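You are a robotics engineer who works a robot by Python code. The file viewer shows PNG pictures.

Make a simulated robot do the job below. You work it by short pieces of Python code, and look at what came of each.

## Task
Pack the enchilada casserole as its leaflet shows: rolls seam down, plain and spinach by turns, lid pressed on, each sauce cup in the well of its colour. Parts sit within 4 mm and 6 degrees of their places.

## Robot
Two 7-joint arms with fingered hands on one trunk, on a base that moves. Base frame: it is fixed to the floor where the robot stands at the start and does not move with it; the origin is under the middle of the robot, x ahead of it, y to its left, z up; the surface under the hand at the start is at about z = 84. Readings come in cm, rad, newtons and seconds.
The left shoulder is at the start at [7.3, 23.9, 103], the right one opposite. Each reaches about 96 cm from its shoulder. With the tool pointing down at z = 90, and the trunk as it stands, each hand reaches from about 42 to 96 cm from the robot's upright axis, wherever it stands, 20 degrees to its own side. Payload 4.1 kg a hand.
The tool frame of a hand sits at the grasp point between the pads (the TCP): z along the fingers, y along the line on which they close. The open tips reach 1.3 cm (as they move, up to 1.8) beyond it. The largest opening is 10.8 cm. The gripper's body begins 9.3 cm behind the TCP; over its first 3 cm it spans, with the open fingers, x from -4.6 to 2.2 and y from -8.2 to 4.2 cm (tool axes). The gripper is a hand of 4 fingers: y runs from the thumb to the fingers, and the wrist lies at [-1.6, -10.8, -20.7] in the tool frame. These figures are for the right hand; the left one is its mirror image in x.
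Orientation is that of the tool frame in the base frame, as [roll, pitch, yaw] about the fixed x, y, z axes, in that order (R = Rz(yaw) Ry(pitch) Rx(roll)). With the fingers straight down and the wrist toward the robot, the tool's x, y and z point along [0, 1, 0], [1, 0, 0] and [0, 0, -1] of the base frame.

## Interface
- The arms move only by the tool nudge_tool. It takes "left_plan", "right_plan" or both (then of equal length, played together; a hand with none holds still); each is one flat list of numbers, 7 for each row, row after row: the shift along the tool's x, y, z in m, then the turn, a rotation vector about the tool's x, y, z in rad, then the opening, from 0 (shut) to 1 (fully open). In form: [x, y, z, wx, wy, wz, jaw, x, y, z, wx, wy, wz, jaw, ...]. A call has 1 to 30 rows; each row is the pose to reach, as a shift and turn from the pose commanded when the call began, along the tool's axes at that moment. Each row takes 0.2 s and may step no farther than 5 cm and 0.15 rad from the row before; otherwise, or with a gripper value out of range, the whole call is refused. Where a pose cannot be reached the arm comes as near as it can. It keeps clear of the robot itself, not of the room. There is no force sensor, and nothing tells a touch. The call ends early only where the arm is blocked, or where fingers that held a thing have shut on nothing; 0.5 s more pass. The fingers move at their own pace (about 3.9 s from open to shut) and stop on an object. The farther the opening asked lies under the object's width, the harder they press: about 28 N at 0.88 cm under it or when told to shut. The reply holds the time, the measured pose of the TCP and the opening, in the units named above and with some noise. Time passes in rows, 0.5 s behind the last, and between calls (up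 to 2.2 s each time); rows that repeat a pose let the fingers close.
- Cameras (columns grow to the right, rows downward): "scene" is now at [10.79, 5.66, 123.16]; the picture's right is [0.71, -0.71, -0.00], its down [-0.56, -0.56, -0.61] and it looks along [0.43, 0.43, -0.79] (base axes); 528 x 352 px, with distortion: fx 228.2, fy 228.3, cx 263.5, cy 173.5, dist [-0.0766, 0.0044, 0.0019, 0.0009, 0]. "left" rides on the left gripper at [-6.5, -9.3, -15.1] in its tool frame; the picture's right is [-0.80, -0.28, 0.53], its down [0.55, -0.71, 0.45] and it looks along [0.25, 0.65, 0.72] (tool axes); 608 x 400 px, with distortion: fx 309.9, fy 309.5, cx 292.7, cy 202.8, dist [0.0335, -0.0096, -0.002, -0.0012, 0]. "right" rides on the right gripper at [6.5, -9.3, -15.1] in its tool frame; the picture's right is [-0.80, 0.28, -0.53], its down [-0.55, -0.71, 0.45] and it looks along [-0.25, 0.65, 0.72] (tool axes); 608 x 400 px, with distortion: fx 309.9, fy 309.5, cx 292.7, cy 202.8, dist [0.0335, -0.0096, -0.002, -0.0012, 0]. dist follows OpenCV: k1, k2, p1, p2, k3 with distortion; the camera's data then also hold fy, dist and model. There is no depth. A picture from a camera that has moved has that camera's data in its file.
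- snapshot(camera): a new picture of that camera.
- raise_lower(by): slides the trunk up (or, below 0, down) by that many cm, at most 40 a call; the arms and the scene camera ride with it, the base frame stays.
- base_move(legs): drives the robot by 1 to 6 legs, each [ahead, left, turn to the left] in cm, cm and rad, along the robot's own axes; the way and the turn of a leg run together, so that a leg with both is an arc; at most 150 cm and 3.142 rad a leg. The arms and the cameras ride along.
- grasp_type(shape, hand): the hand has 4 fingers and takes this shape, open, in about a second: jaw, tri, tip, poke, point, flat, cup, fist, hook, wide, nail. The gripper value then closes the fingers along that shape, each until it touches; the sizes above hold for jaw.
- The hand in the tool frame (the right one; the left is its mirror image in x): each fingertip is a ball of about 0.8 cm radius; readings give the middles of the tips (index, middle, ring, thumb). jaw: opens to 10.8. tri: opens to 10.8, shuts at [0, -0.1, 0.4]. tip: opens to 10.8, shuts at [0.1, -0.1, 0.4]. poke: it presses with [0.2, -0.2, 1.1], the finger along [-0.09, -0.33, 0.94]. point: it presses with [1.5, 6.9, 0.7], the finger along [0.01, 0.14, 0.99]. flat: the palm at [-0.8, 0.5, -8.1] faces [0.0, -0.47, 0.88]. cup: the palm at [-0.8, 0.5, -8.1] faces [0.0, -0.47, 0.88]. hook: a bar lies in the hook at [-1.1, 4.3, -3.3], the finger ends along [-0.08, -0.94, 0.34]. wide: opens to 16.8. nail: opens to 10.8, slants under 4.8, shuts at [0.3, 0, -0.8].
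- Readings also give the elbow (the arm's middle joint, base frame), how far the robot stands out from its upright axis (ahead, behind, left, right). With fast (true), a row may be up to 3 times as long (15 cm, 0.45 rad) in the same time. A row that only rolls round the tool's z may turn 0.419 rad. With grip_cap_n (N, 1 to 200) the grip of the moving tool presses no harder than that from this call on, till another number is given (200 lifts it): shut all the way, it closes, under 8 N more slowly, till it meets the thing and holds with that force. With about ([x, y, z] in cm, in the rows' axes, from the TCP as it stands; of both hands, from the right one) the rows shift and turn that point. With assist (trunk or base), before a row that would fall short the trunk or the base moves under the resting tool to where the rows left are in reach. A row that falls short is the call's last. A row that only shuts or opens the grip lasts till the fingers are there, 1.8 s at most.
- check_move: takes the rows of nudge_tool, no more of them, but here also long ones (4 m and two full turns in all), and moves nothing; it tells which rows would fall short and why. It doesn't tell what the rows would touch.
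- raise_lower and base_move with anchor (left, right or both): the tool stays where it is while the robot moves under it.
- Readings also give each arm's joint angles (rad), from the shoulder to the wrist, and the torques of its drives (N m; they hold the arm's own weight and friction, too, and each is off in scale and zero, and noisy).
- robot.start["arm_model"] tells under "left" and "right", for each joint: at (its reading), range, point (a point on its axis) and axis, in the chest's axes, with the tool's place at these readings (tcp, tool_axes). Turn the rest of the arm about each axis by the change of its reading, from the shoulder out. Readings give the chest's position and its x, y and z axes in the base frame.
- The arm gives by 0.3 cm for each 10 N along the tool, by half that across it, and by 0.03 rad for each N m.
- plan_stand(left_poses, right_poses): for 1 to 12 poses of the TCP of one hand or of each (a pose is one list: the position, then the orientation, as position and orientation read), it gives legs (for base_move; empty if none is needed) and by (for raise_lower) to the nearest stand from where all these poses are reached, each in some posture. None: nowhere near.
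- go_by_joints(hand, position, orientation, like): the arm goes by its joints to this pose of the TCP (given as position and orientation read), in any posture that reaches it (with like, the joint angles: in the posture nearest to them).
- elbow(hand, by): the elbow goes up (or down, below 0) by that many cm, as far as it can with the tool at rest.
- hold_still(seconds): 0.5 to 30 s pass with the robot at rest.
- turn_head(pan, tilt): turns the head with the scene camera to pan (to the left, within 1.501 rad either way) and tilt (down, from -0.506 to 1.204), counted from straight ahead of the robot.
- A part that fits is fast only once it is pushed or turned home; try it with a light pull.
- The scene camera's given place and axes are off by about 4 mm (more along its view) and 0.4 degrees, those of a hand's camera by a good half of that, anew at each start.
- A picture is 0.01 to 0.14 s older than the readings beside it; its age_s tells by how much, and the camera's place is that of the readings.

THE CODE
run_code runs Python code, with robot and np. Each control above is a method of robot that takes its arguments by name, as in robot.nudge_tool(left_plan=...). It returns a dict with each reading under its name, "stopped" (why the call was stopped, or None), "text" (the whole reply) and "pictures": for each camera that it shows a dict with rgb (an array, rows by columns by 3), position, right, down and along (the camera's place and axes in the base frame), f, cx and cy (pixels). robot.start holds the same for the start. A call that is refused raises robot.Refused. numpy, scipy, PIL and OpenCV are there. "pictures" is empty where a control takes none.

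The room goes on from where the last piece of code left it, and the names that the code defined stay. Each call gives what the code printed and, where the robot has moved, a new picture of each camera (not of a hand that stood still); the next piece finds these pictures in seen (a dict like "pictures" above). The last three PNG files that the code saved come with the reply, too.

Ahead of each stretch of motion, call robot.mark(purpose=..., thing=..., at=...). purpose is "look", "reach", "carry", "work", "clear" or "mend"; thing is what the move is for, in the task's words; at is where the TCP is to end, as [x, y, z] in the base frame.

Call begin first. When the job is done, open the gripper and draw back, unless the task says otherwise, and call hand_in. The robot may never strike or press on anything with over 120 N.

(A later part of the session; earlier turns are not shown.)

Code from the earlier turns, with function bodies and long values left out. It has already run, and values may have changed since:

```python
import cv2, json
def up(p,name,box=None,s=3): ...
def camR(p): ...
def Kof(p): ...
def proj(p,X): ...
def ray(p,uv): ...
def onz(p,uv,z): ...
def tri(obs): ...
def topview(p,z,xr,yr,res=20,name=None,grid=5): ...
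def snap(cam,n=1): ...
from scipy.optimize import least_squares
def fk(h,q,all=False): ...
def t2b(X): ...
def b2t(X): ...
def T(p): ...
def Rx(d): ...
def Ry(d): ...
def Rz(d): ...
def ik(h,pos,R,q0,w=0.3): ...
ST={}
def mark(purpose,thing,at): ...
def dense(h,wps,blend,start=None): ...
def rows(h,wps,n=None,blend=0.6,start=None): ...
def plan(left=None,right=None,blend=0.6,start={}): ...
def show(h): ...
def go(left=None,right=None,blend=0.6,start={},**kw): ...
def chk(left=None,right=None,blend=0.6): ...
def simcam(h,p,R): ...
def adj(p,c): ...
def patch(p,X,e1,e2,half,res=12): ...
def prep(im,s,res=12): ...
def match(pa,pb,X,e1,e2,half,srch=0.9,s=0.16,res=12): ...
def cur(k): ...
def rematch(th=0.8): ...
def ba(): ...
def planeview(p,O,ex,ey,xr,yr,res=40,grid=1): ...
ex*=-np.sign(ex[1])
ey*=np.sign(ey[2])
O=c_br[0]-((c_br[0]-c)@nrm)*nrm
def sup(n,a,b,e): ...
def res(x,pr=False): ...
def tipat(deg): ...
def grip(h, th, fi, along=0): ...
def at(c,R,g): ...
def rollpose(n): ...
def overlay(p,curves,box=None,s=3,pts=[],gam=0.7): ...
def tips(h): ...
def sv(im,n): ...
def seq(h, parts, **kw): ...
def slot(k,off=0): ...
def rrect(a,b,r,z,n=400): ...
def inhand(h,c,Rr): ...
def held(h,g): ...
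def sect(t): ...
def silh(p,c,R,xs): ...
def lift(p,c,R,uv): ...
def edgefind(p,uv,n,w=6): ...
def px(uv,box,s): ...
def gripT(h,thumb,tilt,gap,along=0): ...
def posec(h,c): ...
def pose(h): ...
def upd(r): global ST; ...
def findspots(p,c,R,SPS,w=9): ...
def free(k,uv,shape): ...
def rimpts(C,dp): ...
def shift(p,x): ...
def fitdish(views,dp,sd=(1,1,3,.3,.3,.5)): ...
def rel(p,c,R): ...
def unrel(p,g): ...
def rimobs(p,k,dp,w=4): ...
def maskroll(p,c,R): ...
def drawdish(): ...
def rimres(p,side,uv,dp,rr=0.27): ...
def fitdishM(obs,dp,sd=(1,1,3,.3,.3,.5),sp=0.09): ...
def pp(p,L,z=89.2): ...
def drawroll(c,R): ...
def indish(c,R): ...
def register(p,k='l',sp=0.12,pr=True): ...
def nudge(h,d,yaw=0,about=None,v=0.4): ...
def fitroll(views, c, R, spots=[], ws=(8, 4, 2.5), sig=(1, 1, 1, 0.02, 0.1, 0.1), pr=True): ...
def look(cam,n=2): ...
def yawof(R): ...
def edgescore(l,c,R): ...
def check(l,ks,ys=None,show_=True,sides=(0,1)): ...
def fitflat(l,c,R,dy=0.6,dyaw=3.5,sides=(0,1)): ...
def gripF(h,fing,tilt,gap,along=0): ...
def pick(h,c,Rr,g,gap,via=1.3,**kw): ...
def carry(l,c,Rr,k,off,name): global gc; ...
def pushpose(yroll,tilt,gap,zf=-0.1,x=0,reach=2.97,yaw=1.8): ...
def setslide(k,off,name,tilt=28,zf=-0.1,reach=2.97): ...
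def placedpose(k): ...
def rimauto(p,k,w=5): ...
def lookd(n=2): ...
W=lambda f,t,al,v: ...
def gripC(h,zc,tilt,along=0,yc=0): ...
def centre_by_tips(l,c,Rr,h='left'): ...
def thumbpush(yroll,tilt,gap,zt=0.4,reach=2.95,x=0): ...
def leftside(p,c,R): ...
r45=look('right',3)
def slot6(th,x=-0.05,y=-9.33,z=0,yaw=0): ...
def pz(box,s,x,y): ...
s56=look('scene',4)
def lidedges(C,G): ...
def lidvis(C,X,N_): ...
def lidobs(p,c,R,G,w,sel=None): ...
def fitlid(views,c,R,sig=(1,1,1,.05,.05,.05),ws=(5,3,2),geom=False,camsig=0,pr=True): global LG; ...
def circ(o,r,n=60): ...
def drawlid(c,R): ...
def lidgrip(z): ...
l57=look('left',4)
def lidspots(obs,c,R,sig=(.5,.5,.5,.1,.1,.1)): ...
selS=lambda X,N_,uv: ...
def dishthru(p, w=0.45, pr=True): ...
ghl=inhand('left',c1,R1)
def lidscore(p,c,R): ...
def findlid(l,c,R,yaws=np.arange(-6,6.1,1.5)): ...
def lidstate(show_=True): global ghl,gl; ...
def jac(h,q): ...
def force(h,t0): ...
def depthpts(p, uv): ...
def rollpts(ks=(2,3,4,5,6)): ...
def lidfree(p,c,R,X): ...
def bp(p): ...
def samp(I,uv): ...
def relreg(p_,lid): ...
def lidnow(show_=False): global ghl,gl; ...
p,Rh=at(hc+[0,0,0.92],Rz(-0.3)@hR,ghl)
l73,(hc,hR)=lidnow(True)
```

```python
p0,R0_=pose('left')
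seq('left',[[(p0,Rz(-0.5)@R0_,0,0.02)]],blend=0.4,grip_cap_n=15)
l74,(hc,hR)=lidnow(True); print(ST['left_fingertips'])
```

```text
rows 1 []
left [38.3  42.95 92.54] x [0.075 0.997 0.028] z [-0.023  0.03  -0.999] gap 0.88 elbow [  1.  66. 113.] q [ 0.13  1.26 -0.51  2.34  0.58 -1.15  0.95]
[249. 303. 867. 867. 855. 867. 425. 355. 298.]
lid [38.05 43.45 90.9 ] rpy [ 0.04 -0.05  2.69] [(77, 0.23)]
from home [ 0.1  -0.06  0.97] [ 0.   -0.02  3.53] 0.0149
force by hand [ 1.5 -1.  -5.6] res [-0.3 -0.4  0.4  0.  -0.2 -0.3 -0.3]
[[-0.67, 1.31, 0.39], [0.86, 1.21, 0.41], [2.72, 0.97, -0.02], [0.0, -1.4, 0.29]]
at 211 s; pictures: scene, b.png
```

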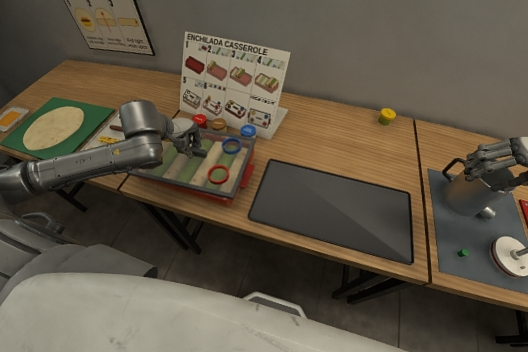

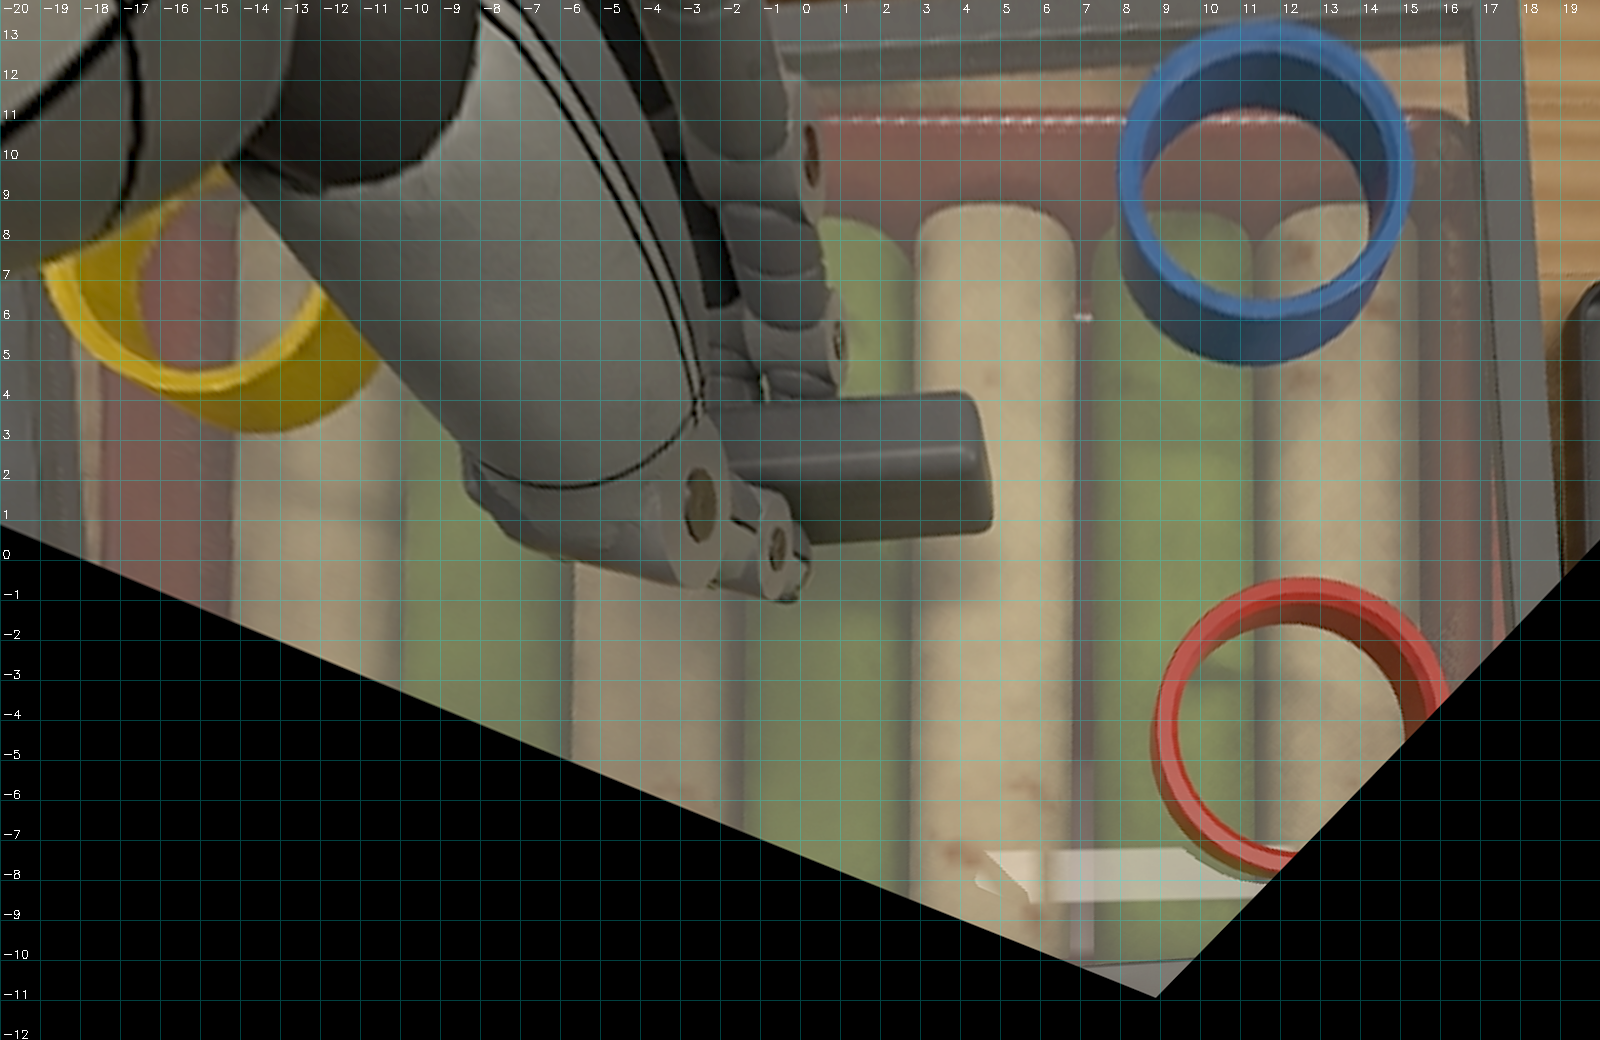

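```python
p,Rh=at(hc+[0,0,1.05],hR,ghl)
seq('left',[[(p,Rh,0,0.04)]],blend=0.4)
l75,(hc,hR)=lidnow(True); print(ST['left_fingertips'])
```

```text
rows 5 []
left [38.02 43.02 92.41] x [0.138 0.99  0.033] z [-0.025  0.037 -0.999] gap 0.94 elbow [  0.  66. 114.] q [ 0.13  1.29 -0.51  2.34  0.61 -1.1   0.89]
[290. 392. 864. 876. 864. 700. 301. 265. 313.]
lid [37.89 43.49 90.87] rpy [-0.19  0.06 -1.99] [(75, 0.05)]
from home [-0.05 -0.02  0.91] [-0.29  0.04 -1.11] 0.0147
force by hand [ 0.8 -0.4 -1. ] res [-0.5 -0.3  0.6  0.  -0.1  0.1 -0.2]
[[-0.68, 1.17, 0.39], [0.86, 1.21, 0.41], [2.68, 1.06, 0.1], [-0.04, -1.5, 0.32]]
at 213 s; pictures: scene, left, b.png
```

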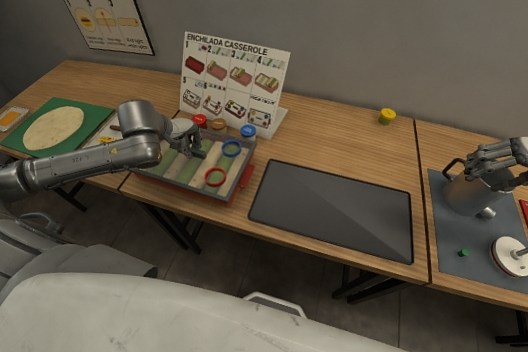

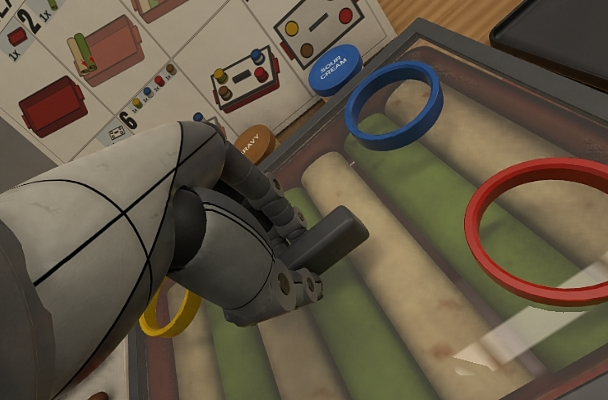

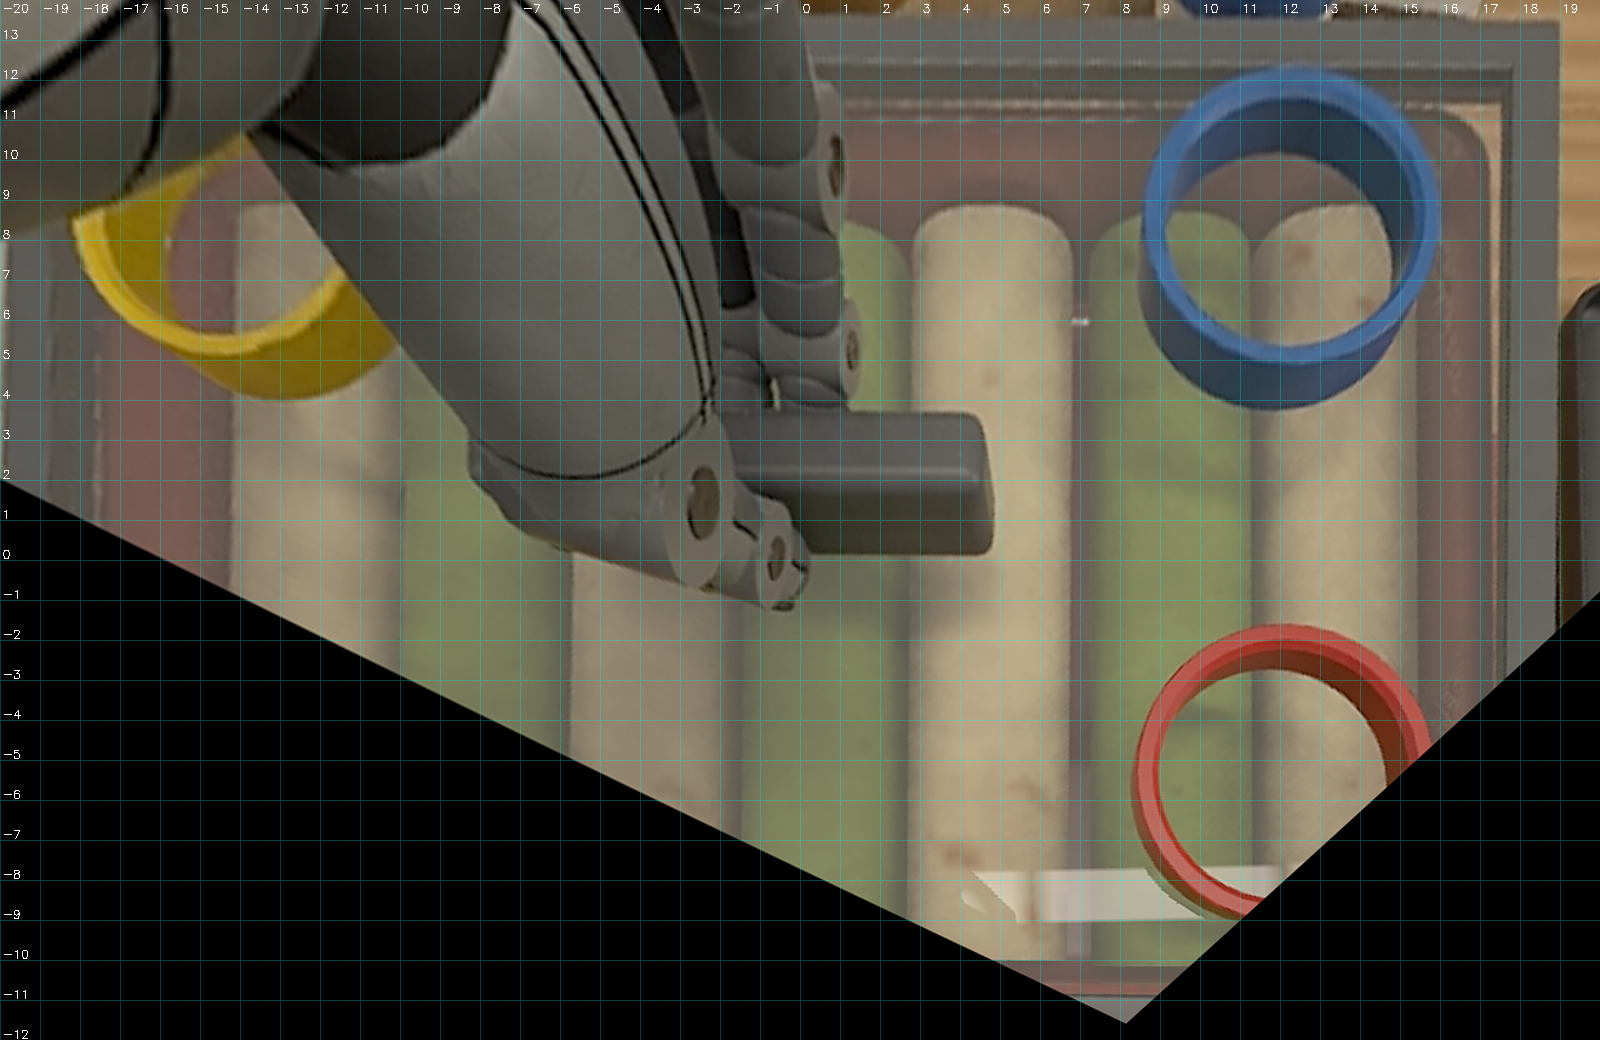

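```python
p,Rh=at(hc+[0.03,0,0.91],Rz(-0.2)@hR,ghl)
seq('left',[[(p,Rh,0,0.1)],[(p-[0,0,0.6],Rh,0,0.25)]],blend=0.3)
l76,(hc,hR)=lidnow(True); print(ST['left_fingertips'])
```

```text
rows 5 []
left [38.14 43.07 91.86] x [0.124 0.992 0.036] z [-0.029  0.04  -0.999] gap 0.91 elbow [  1.  66. 114.] q [ 0.13  1.27 -0.52  2.33  0.59 -1.12  0.9 ]
[290. 262. 386. 860. 860. 860. 350. 328. 291.]
lid [37.93 43.37 90.22] rpy [ 0.16 -0.11 -1.42] [(75, 0.04)]
from home [0.01 0.02 0.28] [ 0.15 -0.16 -0.47] 0.0122
force by hand [-0.6 -0.3  1.7] res [ 0.1 -0.1 -0.   0.  -0.1 -0.2 -0.3]
[[-0.68, 1.17, 0.39], [0.86, 1.21, 0.41], [2.68, 1.06, 0.1], [0.02, -1.46, 0.4]]
at 214 s; pictures: scene, left, b.png
```

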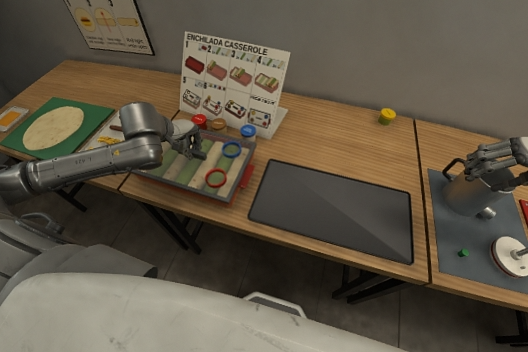

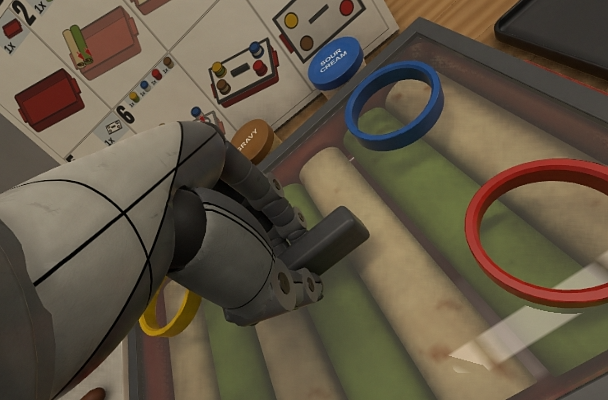

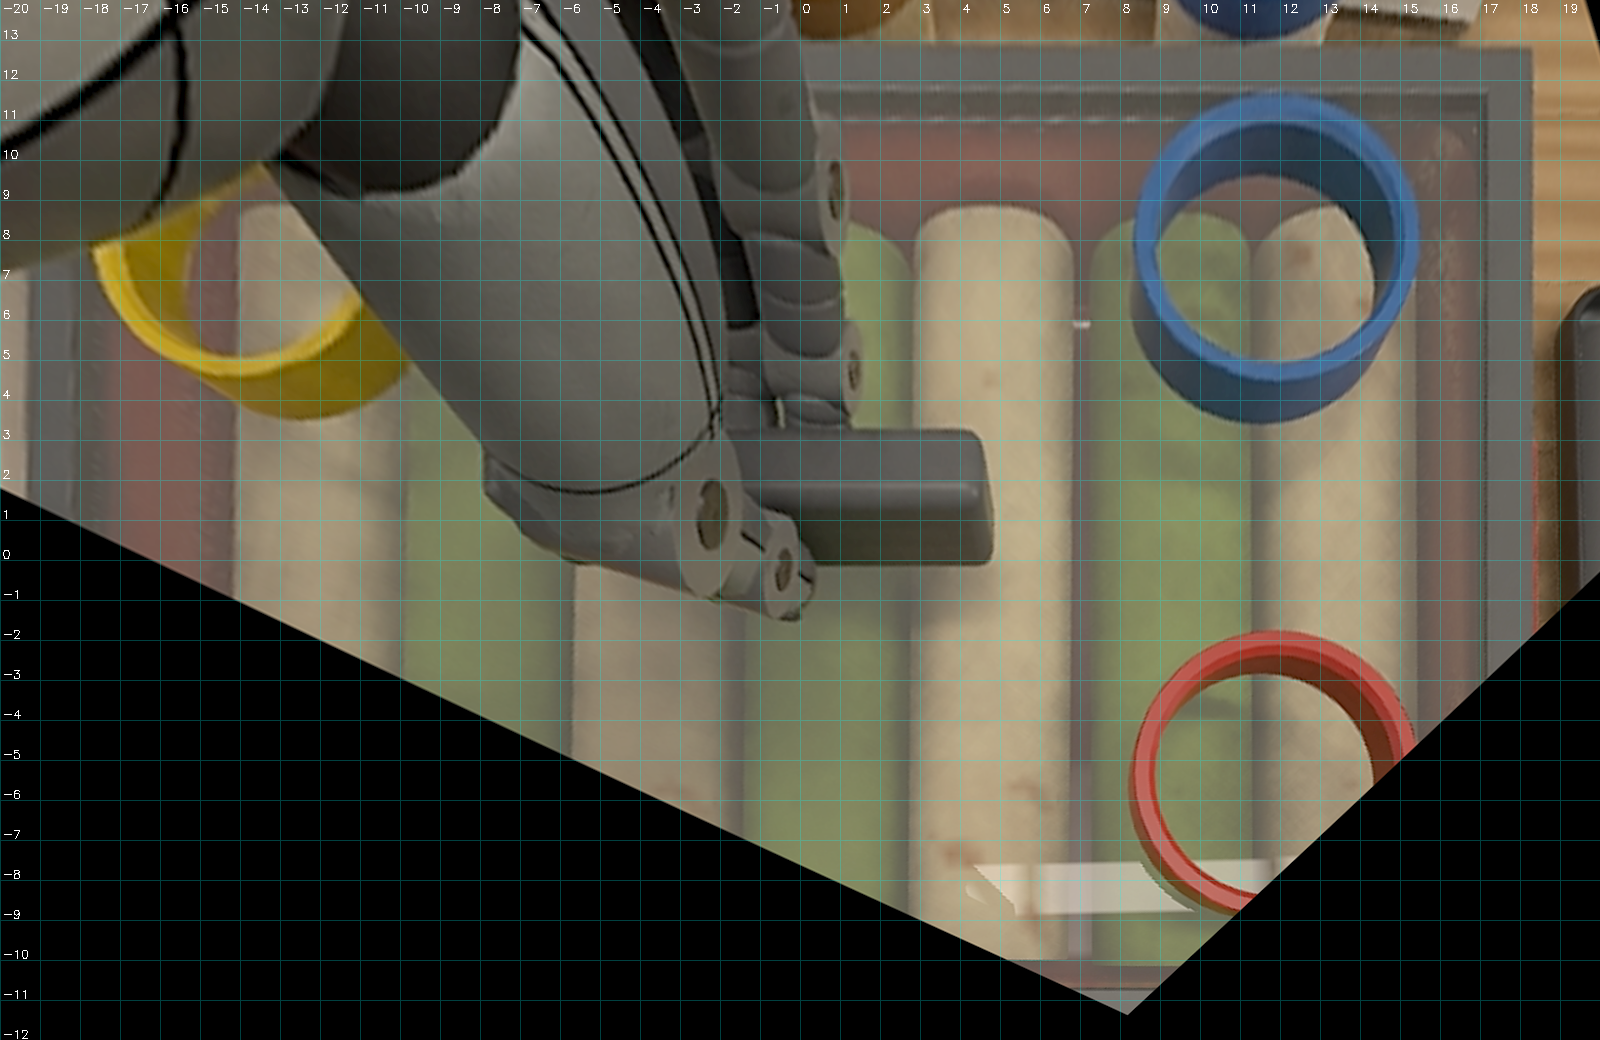

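```python
p0,R0_=pose('left')
mark('work','lid (press home)',p0-[0,0,0.3])
seq('left',[[(p0+[-0.03,0.08,-3.2],R0_,0,0.4)]],blend=0.3,grip_cap_n=24)
l77,(hc,hR)=lidnow(True); print(ST['left_fingertips'])
```

```text
rows 9 []
left [38.33 43.05 91.48] x [0.127 0.991 0.044] z [-0.018  0.047 -0.999] gap 1.06 elbow [  1.  66. 113.] q [ 0.13  1.25 -0.53  2.3   0.58 -1.1   0.88]
[361. 313. 389. 841. 841. 853. 817. 355. 319.]
lid [37.78 43.55 89.95] rpy [ 0.15  0.02 -1.26] [(72, 0.12)]
from home [ 0.   -0.01 -0.01] [ 0.02 -0.05 -0.46] 0.0123
force by hand [  5.6  -6.  -58. ] res [-0.6 -0.6  0.6  0.1 -0.7 -0.1 -0.7]
[[-0.67, 1.0, 0.29], [1.0, 0.96, 0.35], [2.86, 0.77, 0.02], [0.04, -1.62, 0.3]]
at 217 s; pictures: scene, right, left, b.png
```

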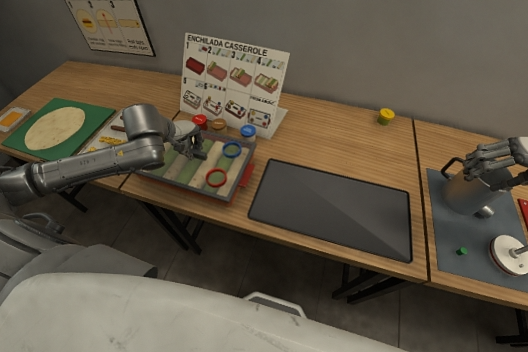

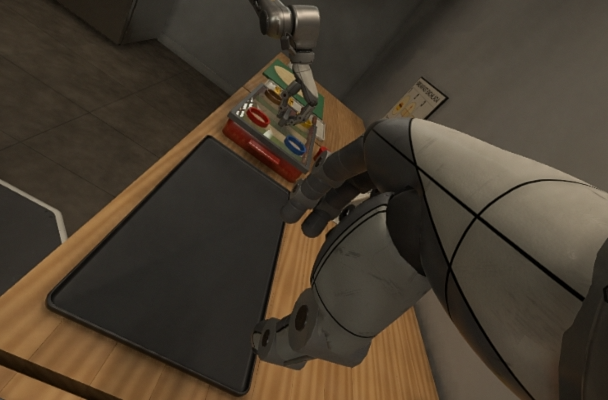

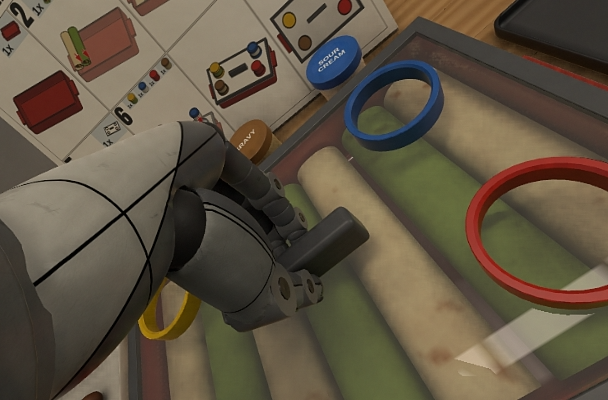

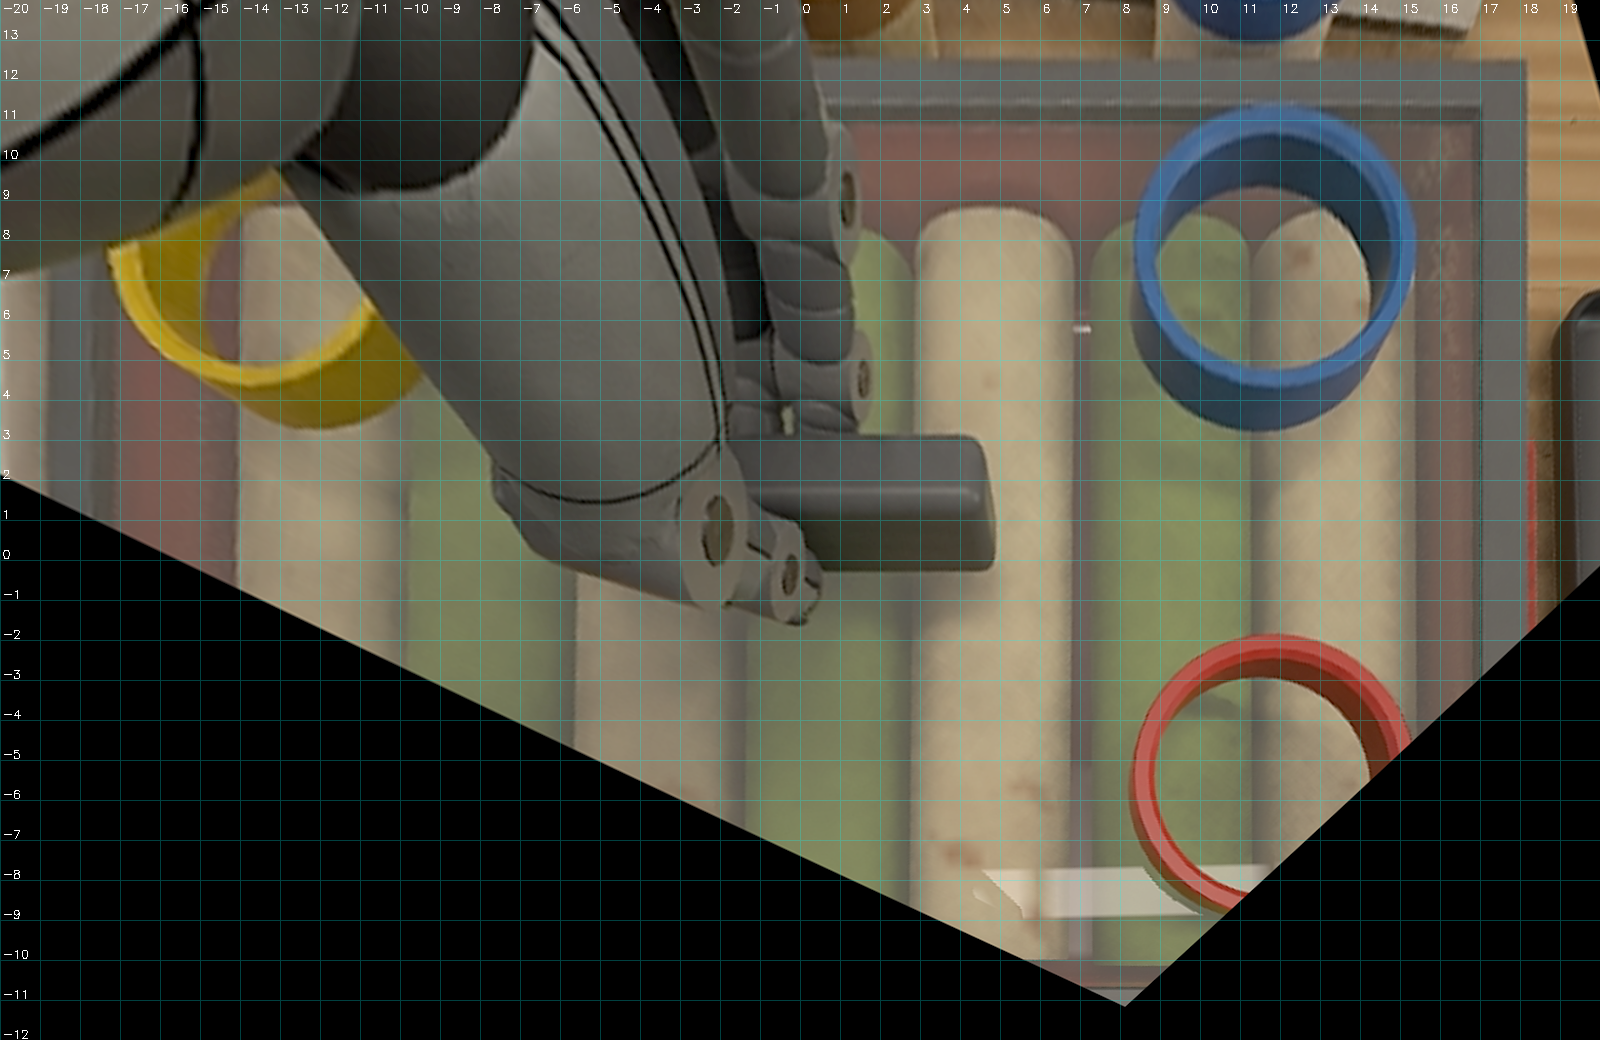

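```python
p0,R0_=pose('left')
mark('work','lid (light pull to check)',p0+[0,0,0.1])
seq('left',[[(p0+[-0.05,0.03,2.6],R0_,0,0.8),(p0+[-0.05,0.03,3.12],R0_,0,0.3)]],blend=0.3)
l78,(hc,hR)=lidnow(True); print(ST['left_fingertips'])
```

```text
rows 6 []
left [38.14 43.2  91.73] x [0.13  0.991 0.035] z [-0.029  0.039 -0.999] gap 0.92 elbow [  0.  66. 113.] q [ 0.12  1.27 -0.52  2.33  0.59 -1.1   0.9 ]
[312. 317. 357. 874. 874. 874. 738. 353. 310.]
lid [37.94 43.56 89.91] rpy [ 0.14  0.02 -1.34] [(76, 0.04)]
from home [ 0.   -0.   -0.01] [ 0.01 -0.02 -0.47] 0.0125
force by hand [-4.   5.8  7.1] res [-0.2  0.   0.1  0.  -0.2  0.2 -0.2]
[[-0.59, 1.37, 0.39], [1.03, 1.04, 0.37], [2.71, 0.98, 0.15], [0.04, -1.44, 0.31]]
at 218 s; pictures: scene, right, b.png
```

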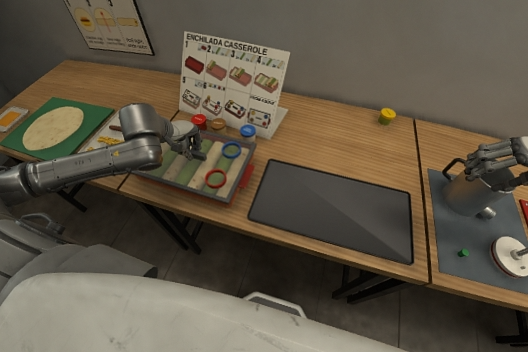

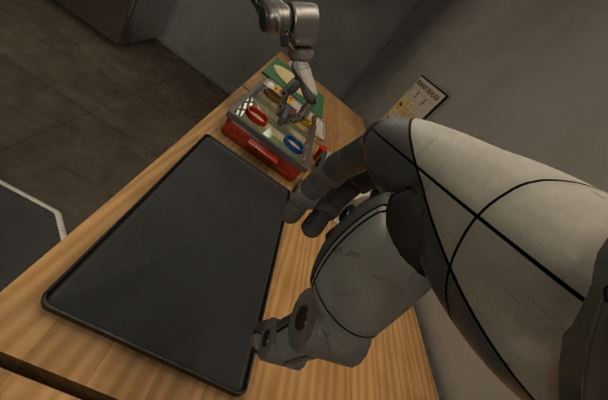

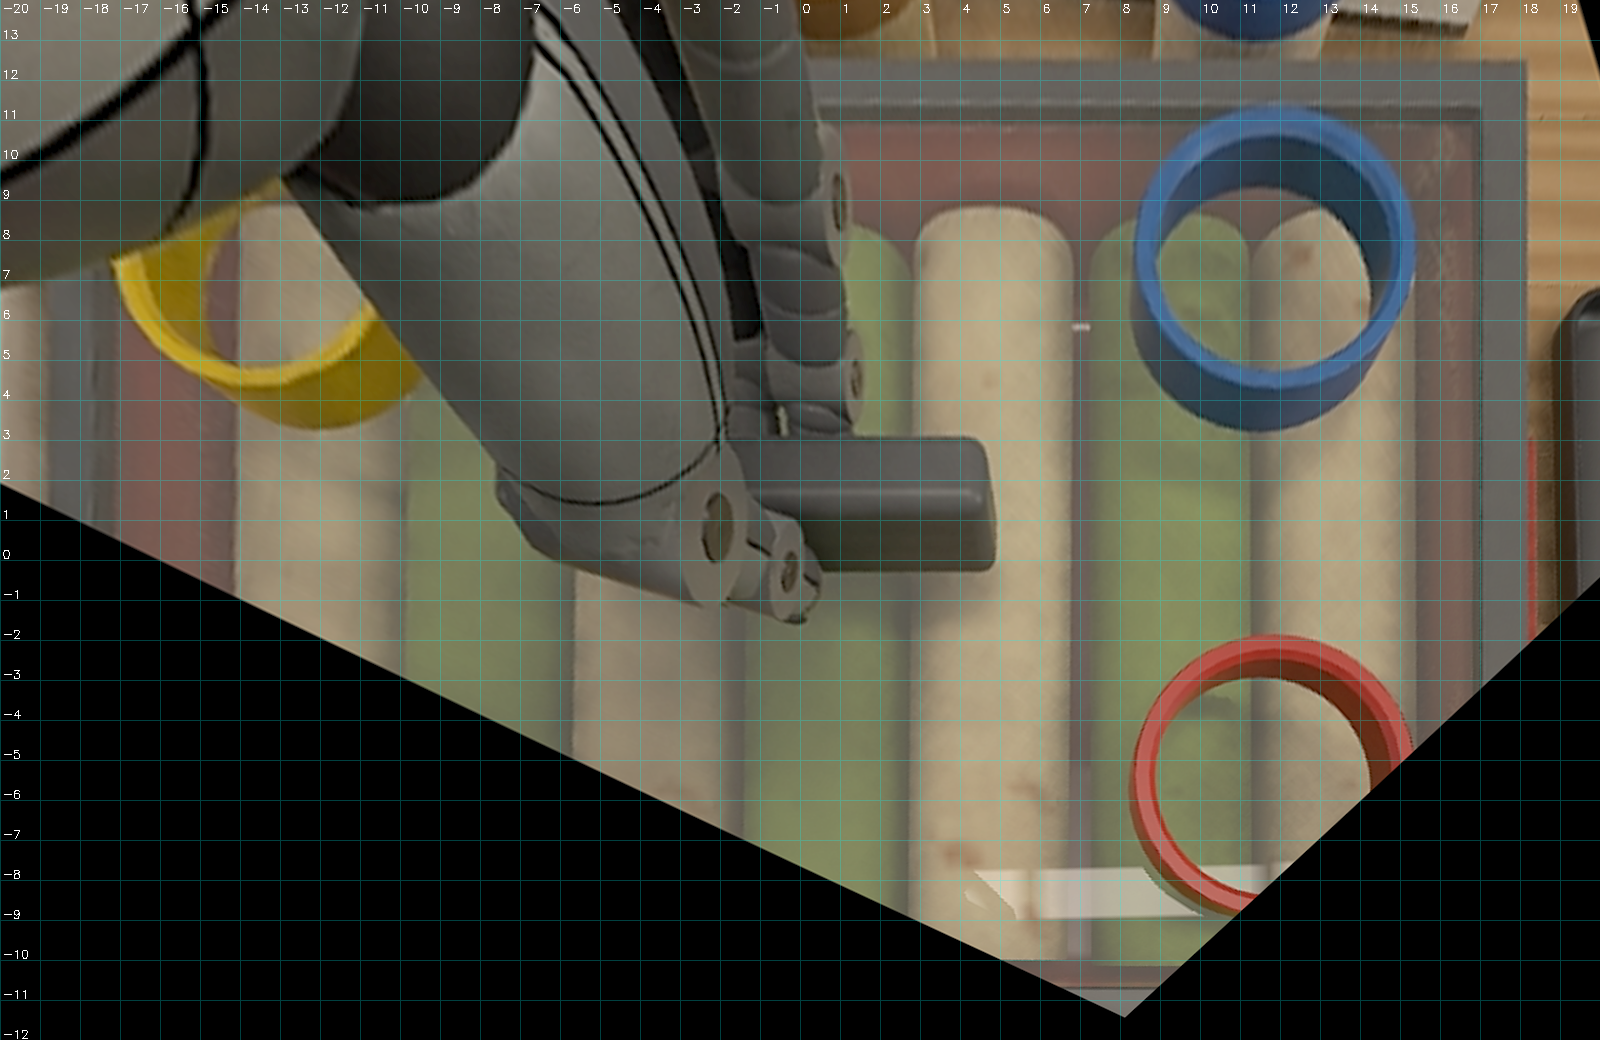

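```python
p0,R0_=pose('left')
mark('work','lid (press home)',p0-[0,0,0.2])
seq('left',[[(p0+[0.0,0.0,-3.7],R0_,0,0.6)]],blend=0.3)
l79,(hc,hR)=lidnow(True); print(ST['left_fingertips'])
```

```text
STOPPED stopped in row 7 (left hand): the arm was blocked; the commanded pose is now the measured one
rows 7 ['stopped in row 7 (left hand): the arm was blocked; the commanded pose is now the measured one']
left [38.31 42.99 91.52] x [0.133 0.99  0.037] z [-0.025  0.041 -0.999] gap 0.86 elbow [  1.  66. 113.] q [ 0.13  1.26 -0.52  2.31  0.6  -1.1   0.88]
[335. 285. 365. 854. 854. 854. 342. 296. 285.]
lid [37.92 43.46 90.07] rpy [ 0.08  0.07 -1.36] [(72, 0.02)]
from home [ 0.03 -0.   -0.01] [ 0.   -0.01 -0.45] 0.0116
force by hand [10.1  2.4 -7.9] res [-0.3 -0.4  0.5  0.  -0.1 -0.3 -0.4]
[[-0.74, 1.05, 0.22], [0.94, 0.92, 0.29], [2.72, 0.62, -0.01], [-0.03, -1.71, 0.3]]
at 220 s; pictures: scene, b.png
```

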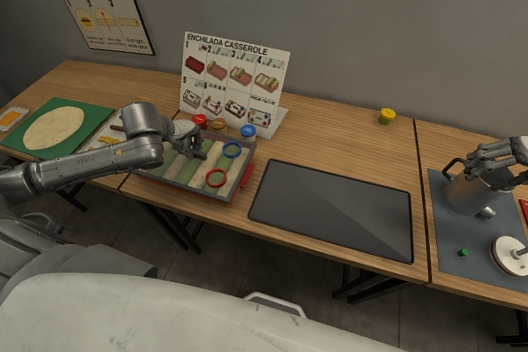

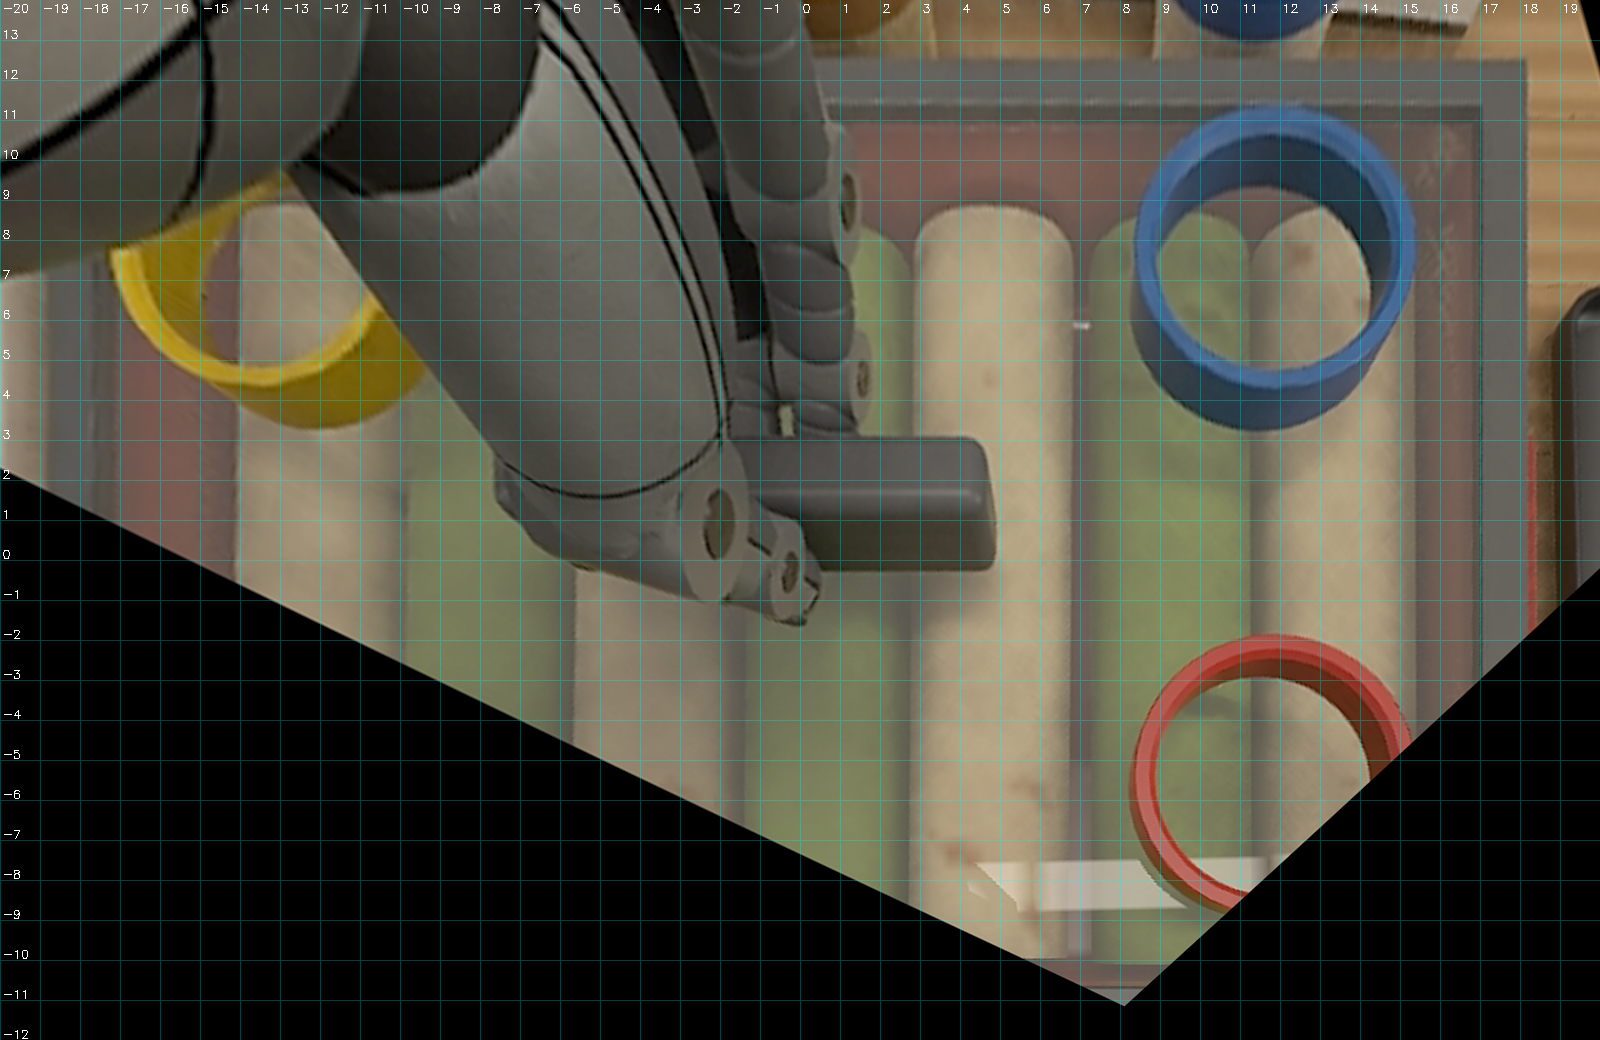

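```python
LH=np.array([37.95,43.57,89.90]); RHm=Rz(-1.28)
gx,gy=np.meshgrid(np.arange(-41,-0.5,.3),np.arange(12,29,.3)); XS0=O+gx.reshape(-1,1)*ex+gy.reshape(-1,1)*ey
SC=np.array([71.8,36,83.8])
def bp2(p,s):
    g=np.log(p['rgb'].astype(float)+8); return cv2.GaussianBlur(g,(0,0),s)-cv2.GaussianBlur(g,(0,0),3*s)
def standmove(X,x): return (X-SC)@Rz(x[2]).T+SC+[x[0],x[1],0]
def fitstand(p,x):
    for s_ in (2,1):
        a=samp(bp2(s56,s_),proj(s56,XS0)); I=bp2(p,s_)
        r_=least_squares(lambda x:(samp(I,proj(p,standmove(XS0,x)))-a).ravel(),x,loss='soft_l1',f_scale=.02,diff_step=None,jac='3-point'); x=r_.x
    print('stand moved',np.round(x,2),round(float(r_.fun.std()),4)); return x
s79=look('scene',6); xs_=fitstand(s79,np.array([-1.4,7.0,-7.9]))
def drawstand(x):
    t=np.linspace(0,1,60)[:,None]; q=[O,O+29.7*ey,O+29.7*ey-42*ex,O-42*ex]; b=[np.array(v) for v in ((62,14.9,84),(81.3,14.9,84),(81.3,57,84))]
    return [standmove(a+(b_-a)*t,x) for a,b_ in list(zip(q,q[1:]+q[:1]))+list(zip(b,b[1:]))]
sv(overlay(l79,drawstand(xs_),None,2.2),'a.png'); sv(overlay(r45,drawstand([0,0,0]),(400,0,608,200),6),'b.png'); sv(overlay(l57,drawstand([0,0,0]),(30,250,220,400),6),'c.png')
```

```text
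stand moved [-1.46  7.14 -7.82] 0.0226
at 220 s; pictures: a.png, b.png, c.png
```

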